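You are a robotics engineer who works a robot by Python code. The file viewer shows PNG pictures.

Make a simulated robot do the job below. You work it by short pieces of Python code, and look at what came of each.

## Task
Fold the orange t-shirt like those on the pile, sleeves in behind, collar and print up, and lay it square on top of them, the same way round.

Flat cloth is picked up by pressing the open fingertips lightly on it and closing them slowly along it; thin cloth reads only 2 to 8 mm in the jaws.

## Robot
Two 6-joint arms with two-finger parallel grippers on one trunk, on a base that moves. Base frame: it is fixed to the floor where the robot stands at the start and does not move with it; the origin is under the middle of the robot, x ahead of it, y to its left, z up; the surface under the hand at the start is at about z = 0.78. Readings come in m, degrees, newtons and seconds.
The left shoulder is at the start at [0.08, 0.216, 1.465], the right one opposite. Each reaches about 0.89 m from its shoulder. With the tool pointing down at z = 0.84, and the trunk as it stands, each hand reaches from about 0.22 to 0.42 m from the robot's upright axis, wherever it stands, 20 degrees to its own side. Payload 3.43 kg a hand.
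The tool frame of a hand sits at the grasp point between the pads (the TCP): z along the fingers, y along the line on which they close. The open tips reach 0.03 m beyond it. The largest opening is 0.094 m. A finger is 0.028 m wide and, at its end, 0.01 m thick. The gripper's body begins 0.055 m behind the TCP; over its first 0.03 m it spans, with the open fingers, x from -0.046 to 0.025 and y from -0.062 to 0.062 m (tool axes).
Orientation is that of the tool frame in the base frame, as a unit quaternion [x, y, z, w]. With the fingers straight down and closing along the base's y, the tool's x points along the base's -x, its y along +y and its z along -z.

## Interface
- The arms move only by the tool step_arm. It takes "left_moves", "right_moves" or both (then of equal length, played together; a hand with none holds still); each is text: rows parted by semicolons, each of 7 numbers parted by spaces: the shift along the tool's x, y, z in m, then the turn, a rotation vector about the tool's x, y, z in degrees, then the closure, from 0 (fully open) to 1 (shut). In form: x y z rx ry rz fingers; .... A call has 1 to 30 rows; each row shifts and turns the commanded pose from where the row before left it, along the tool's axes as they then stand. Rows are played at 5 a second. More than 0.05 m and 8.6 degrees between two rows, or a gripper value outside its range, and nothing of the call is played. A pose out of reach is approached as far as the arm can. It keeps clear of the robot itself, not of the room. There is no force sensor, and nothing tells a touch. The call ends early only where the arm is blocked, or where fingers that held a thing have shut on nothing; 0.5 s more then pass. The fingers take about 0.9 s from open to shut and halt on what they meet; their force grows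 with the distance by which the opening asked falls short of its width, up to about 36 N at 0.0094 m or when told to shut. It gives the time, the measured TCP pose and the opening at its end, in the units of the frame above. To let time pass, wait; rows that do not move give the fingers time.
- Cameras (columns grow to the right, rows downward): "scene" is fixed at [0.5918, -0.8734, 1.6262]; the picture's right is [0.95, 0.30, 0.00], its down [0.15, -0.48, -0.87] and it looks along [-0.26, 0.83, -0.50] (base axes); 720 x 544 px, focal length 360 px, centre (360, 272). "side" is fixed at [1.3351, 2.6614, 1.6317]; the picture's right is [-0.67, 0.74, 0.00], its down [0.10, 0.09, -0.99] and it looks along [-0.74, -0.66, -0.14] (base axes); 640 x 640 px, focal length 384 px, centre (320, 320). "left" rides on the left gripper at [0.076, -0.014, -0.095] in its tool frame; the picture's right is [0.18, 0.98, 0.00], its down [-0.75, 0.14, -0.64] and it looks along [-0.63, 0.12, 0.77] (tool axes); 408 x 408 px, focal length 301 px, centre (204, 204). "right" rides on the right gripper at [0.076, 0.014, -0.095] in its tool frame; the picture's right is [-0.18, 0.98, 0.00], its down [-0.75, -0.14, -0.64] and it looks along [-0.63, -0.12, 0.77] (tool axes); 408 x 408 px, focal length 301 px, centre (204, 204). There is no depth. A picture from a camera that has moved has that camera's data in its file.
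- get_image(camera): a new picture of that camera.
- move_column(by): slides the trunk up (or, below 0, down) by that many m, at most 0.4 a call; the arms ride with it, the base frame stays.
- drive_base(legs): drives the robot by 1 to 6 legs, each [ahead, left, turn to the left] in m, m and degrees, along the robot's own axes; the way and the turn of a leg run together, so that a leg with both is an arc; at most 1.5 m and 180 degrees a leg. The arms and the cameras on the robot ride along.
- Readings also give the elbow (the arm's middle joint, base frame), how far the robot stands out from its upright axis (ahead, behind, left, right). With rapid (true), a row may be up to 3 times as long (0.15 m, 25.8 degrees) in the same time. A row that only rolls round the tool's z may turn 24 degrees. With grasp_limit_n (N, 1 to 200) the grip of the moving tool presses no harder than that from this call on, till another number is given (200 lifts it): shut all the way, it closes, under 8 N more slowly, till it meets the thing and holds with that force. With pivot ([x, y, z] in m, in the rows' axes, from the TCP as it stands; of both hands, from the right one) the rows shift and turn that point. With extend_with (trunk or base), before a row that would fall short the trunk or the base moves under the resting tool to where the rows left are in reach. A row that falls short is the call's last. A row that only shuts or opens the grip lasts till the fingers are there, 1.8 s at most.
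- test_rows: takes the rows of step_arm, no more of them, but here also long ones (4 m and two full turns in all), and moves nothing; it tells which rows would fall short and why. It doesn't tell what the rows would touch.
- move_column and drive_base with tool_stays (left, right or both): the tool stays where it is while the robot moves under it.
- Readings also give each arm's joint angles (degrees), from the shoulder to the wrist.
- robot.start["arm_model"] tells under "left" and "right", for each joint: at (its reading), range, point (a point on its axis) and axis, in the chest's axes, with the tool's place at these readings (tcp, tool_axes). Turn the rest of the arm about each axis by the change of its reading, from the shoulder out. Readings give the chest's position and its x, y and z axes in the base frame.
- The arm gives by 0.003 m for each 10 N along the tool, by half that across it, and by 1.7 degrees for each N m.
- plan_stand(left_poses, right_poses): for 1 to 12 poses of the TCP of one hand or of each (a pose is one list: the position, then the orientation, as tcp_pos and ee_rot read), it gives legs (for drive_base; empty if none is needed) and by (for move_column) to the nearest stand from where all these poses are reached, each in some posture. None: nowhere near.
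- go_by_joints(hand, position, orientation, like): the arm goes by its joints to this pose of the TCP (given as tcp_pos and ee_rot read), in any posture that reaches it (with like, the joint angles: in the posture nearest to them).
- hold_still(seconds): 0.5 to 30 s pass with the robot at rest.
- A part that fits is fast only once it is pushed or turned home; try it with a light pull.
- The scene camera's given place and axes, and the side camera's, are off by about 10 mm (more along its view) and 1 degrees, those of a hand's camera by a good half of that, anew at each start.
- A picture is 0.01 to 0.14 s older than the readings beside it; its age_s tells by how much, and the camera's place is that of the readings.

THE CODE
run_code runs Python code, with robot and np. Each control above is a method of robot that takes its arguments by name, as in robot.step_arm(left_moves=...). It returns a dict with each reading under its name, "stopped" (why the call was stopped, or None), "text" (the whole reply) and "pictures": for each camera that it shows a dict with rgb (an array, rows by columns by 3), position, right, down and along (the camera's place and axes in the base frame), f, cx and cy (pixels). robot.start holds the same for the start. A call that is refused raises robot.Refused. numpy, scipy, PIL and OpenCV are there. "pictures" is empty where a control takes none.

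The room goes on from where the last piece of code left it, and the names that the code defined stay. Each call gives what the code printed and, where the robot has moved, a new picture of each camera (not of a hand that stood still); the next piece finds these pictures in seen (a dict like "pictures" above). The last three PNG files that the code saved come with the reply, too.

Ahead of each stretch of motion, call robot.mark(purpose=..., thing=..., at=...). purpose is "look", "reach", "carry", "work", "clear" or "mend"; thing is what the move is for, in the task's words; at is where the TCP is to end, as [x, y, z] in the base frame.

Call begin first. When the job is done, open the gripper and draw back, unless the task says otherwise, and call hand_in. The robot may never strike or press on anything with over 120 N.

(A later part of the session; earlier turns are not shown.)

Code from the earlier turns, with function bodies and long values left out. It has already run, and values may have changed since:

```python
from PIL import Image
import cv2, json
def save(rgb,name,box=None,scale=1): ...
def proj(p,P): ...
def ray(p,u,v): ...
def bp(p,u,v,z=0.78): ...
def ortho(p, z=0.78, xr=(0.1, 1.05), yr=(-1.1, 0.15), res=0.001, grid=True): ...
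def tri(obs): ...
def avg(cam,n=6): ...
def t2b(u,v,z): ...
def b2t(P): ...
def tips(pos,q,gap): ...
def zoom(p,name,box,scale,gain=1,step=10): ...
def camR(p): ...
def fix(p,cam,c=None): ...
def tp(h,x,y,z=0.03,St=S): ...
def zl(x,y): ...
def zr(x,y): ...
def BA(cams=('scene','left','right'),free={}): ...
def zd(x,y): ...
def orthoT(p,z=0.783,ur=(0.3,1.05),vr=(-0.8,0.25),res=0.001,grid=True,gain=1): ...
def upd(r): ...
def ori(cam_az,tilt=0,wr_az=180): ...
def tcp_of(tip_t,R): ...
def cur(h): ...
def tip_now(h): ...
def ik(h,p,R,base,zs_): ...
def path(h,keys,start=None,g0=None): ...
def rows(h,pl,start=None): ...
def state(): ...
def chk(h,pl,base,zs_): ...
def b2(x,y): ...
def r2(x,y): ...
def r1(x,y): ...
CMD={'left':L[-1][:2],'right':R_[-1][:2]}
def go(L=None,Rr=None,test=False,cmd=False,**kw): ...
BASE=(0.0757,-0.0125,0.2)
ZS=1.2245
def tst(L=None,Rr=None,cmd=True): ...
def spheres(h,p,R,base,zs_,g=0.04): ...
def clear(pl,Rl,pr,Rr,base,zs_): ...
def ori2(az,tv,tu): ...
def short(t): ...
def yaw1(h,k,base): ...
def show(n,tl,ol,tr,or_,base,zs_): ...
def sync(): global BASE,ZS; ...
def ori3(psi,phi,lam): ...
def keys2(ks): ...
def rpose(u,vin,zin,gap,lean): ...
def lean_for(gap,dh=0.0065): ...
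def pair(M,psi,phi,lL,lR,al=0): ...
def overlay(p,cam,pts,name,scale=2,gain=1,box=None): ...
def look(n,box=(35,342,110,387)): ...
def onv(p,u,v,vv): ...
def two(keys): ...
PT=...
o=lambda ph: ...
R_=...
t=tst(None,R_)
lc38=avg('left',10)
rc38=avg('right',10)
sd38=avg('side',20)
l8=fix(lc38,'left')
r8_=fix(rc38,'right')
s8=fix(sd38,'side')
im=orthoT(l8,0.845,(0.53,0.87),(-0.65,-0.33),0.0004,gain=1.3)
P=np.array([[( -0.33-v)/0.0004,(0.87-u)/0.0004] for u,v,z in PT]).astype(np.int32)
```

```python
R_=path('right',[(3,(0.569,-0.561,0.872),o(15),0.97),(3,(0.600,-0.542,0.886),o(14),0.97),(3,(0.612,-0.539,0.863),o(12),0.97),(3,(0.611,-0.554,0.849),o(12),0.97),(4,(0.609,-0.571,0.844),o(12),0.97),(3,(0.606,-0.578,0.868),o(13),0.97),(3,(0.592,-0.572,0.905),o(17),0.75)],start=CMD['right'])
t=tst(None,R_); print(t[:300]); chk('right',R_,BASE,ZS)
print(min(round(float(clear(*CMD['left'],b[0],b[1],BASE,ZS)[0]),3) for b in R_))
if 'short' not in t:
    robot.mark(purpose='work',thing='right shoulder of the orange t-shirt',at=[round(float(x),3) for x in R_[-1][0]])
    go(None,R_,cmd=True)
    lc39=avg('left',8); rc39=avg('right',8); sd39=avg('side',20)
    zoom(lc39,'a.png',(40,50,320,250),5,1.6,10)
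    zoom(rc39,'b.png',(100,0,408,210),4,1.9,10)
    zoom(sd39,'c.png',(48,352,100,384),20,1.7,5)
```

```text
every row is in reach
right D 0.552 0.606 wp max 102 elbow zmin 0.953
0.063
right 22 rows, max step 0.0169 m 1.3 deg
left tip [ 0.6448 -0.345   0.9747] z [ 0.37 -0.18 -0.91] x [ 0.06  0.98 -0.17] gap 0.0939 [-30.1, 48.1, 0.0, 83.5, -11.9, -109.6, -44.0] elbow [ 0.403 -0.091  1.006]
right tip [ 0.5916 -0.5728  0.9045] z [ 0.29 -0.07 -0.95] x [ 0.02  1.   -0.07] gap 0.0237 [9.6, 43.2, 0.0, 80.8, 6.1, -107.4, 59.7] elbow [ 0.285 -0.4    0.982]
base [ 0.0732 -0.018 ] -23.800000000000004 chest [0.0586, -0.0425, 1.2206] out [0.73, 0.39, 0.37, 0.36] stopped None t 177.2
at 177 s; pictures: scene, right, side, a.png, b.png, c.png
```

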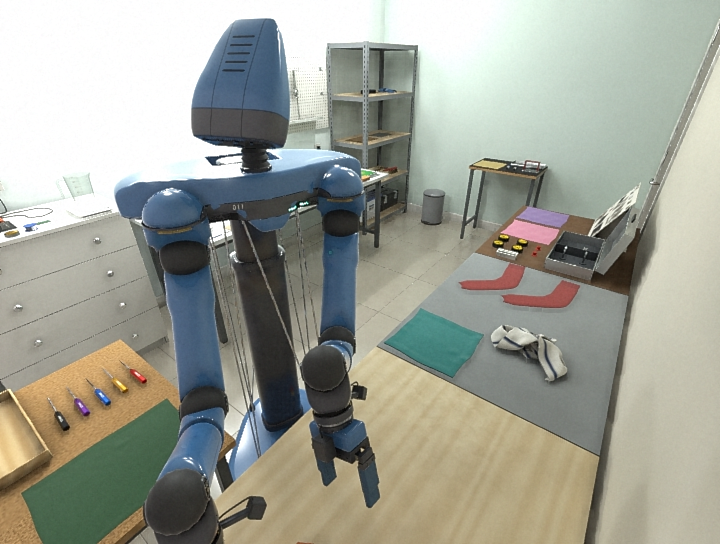

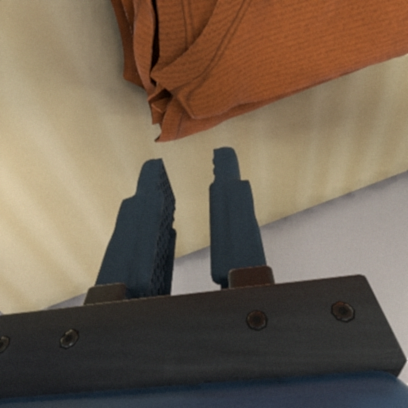

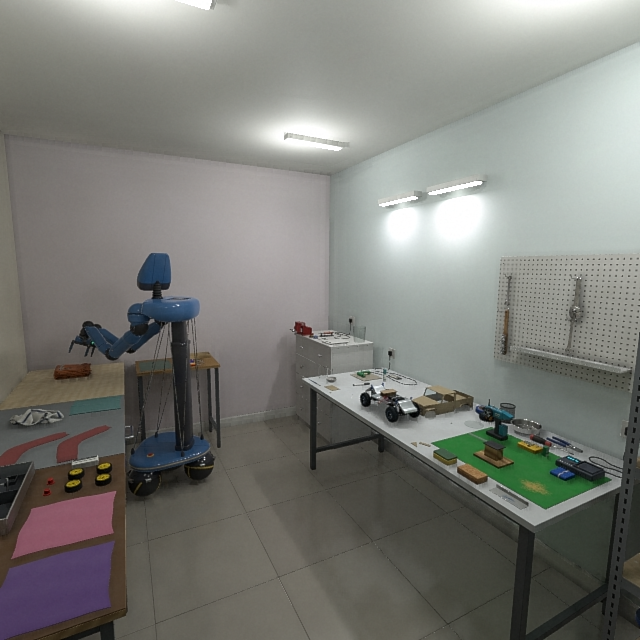

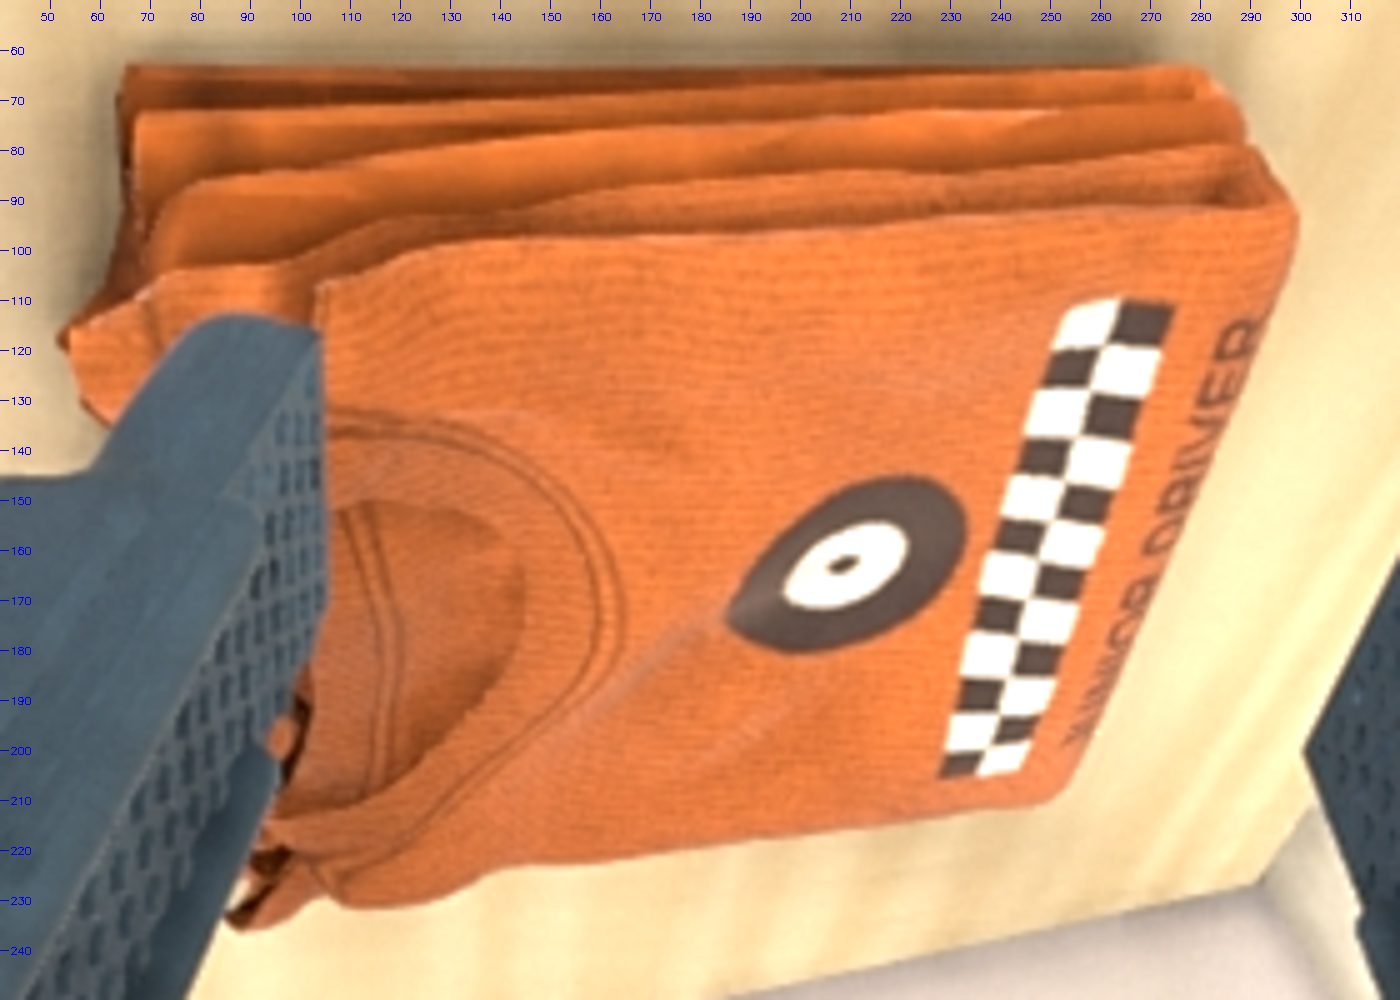

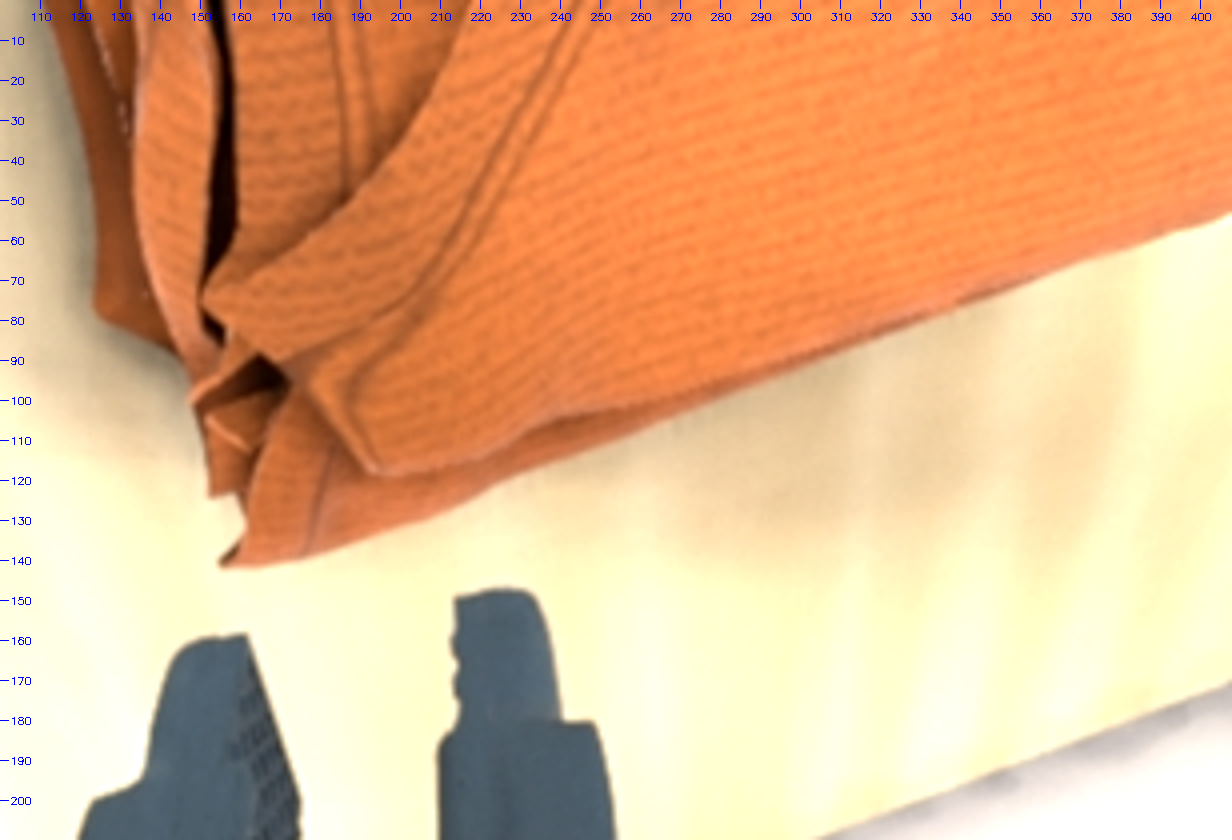

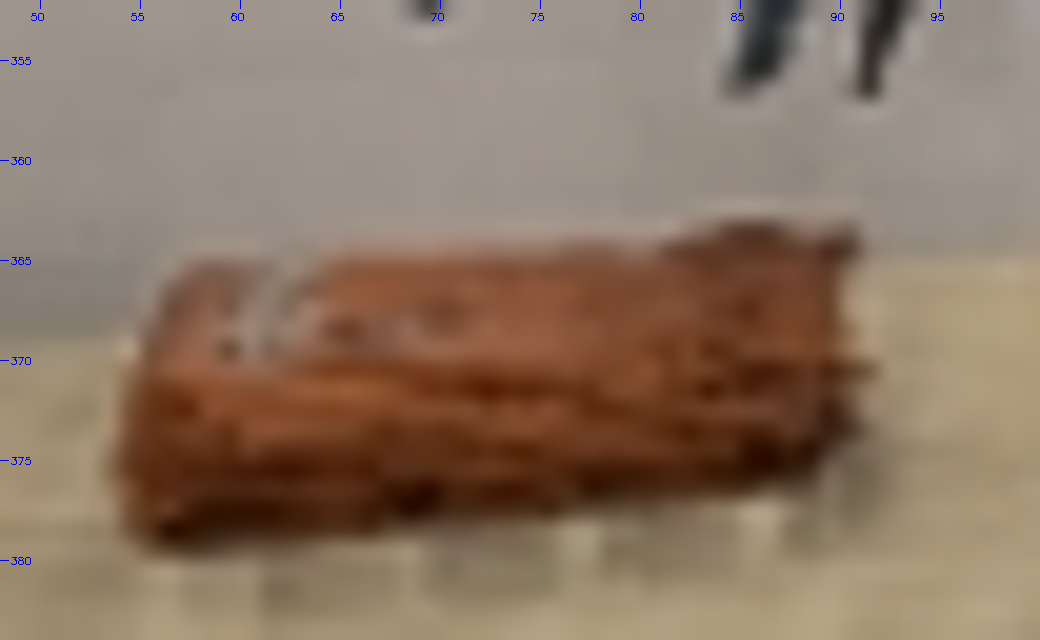

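```python
L=path('left',[(8,(0.575,-0.335,0.995),ori3(-90,36,10),0.0)],start=CMD['left'])
R_=path('right',[(8,(0.525,-0.535,0.985),ori3(-90,38,4),0.0)],start=CMD['right'])
t=tst(L,R_); print(t[:400]); chk('right',R_,BASE,ZS); chk('left',L,BASE,ZS)
print([round(float(clear(a[0],a[1],b[0],b[1],BASE,ZS)[0]),3) for a,b in zip(L,R_)])
if 'short' not in t:
    robot.mark(purpose='clear',thing='orange t-shirt',at=[round(float(x),3) for x in R_[-1][0]])
    go(L,R_,cmd=True)
    lc40=avg('left',8); rc40=avg('right',8); sd40=avg('side',20)
    Image.fromarray(np.hstack([lc40['rgb'],rc40['rgb']])).resize((1632,816),Image.BICUBIC).save('a.png')
    l0=fix(lc40,'left')
    im=orthoT(l0,0.842,(0.53,0.87),(-0.65,-0.33),0.0004,gain=1.3)
    P=np.array([[( -0.33-v)/0.0004,(0.87-u)/0.0004] for u,v,z in PT]).astype(np.int32); cv2.polylines(im,[P],False,(0,255,0),1)
    Image.fromarray(im).save('b.png')
    zoom(sd40,'c.png',(48,352,100,384),20,1.7,5)
```

```text
every row is in reach
right D 0.423 0.546 wp max 106 elbow zmin 0.926
left D 0.488 0.547 wp max 105 elbow zmin 0.961
[0.089, 0.085, 0.081, 0.078, 0.076, 0.074, 0.07, 0.067]
left 8 rows, max step 0.0099 m 1.8 deg
right 8 rows, max step 0.0144 m 2.6 deg
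left tip [ 0.5745 -0.3347  0.9952] z [ 0.58 -0.18 -0.8 ] x [ 0.1   0.98 -0.14] gap 0.0939 [-40.7, 38.9, 0.0, 101.6, -28.3, -110.8, -46.0] elbow [ 0.339 -0.084  0.962]
right tip [ 0.5234 -0.5358  0.9854] z [ 0.61 -0.07 -0.79] x [ 0.04  1.   -0.06] gap 0.0939 [16.1, 30.4, 0.0, 116.0, 21.2, -111.7, 65.2] elbow [ 0.221 -0.386  0.927]
base [ 0.0732 -0.018 ] -23.800000000000004 chest [0.0582, -0.0421, 1.2206] out [0.67, 0.39, 0.37, 0.38] stopped None t 179.3
at 179 s; pictures: scene, right, left, side, a.png, b.png, c.png
```

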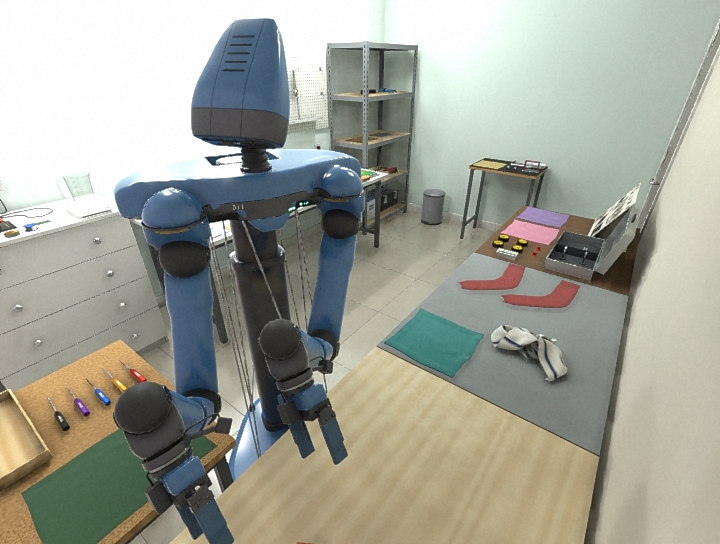

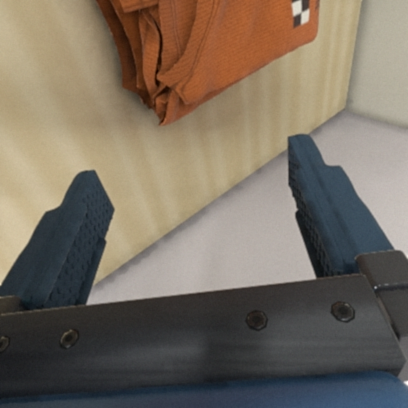

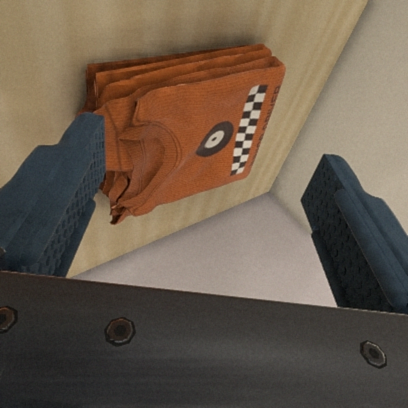

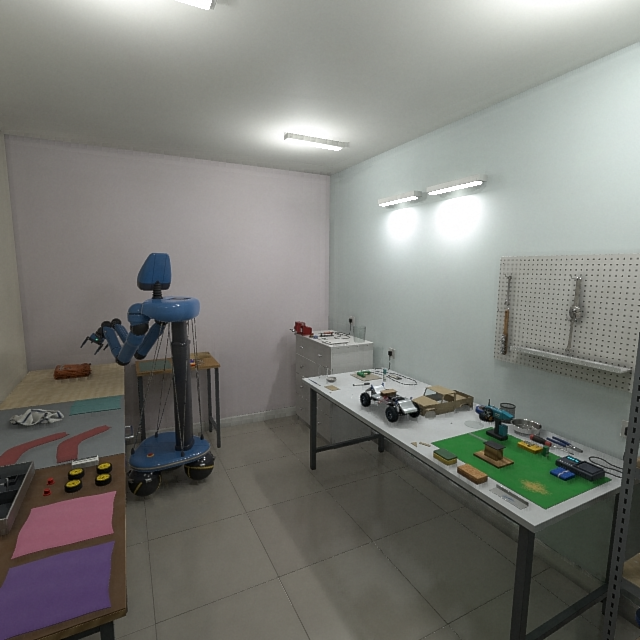

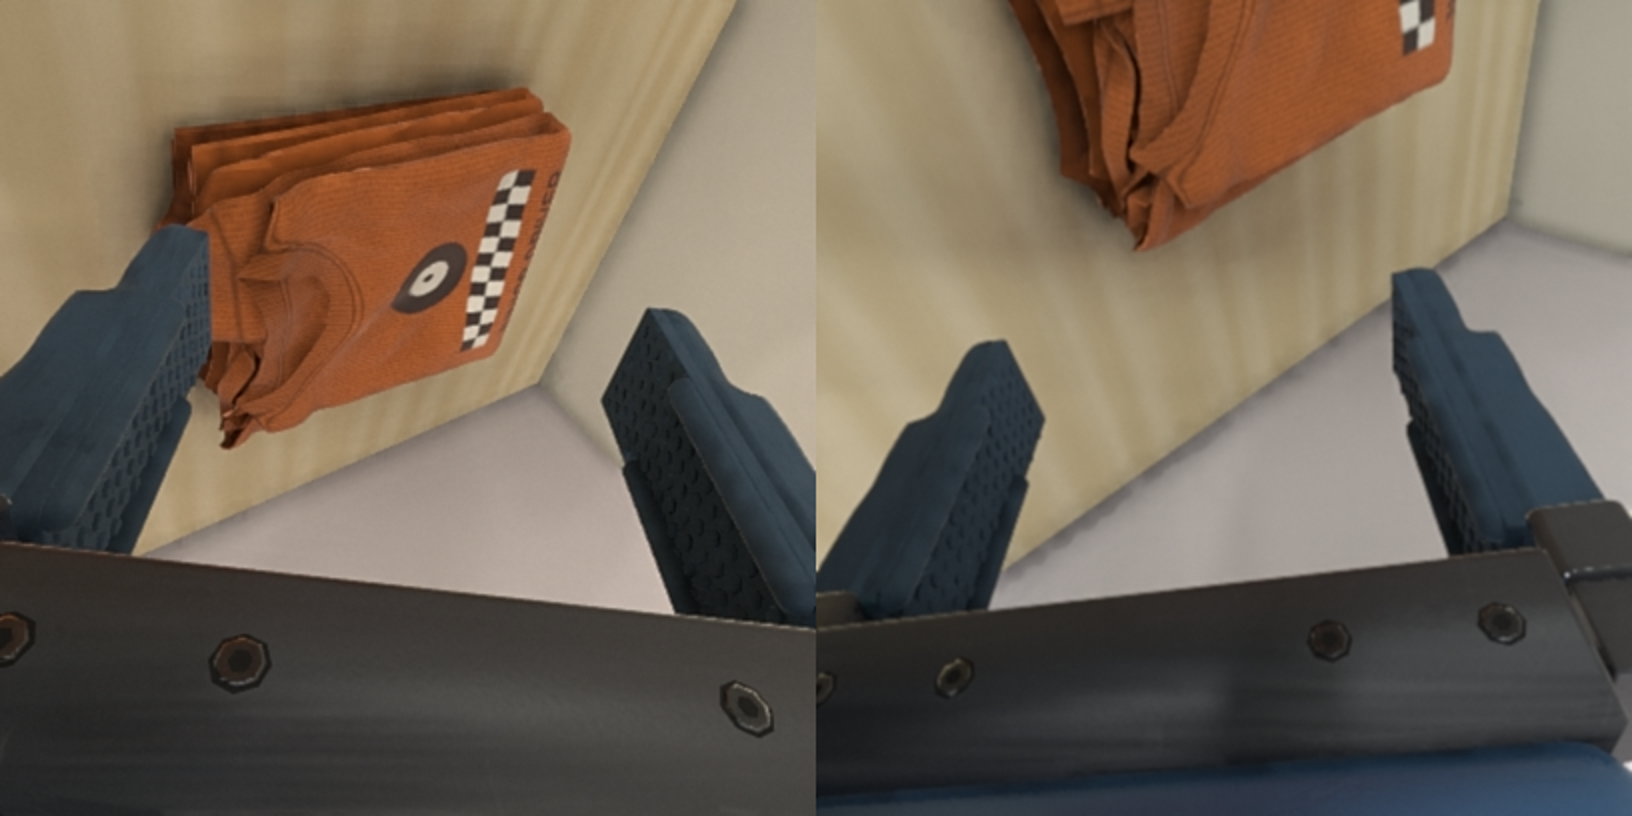

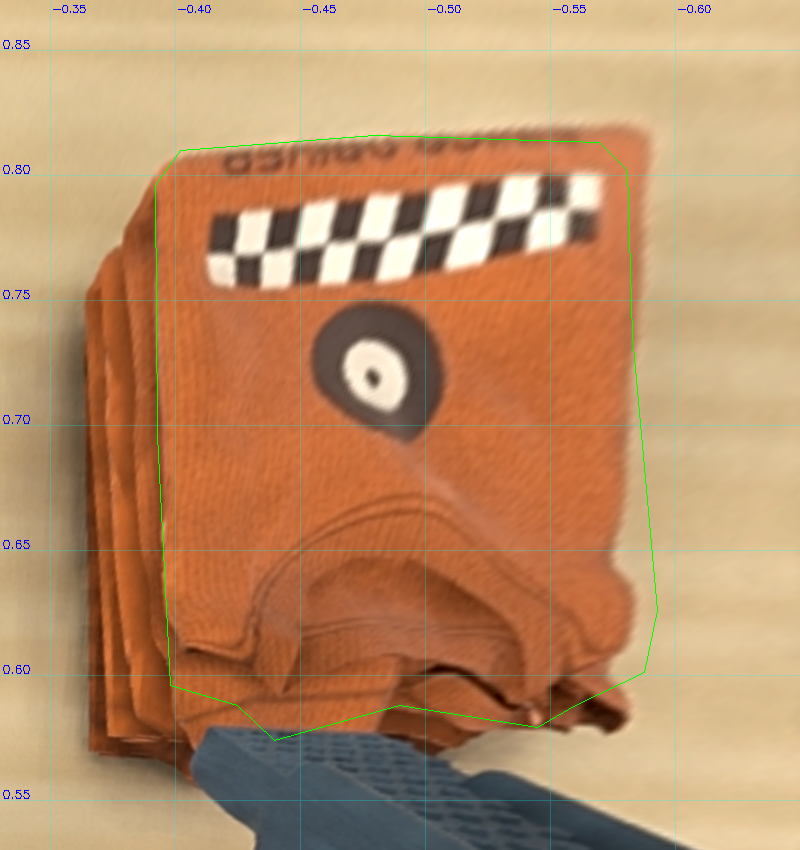

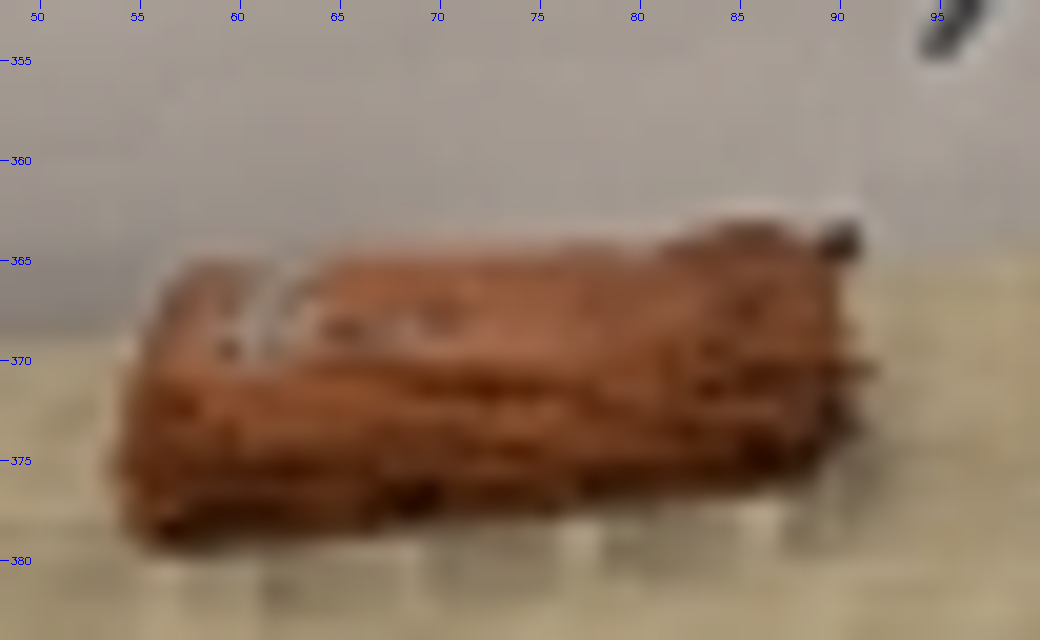

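Request:
hand_in()

```text
Handed in.
```

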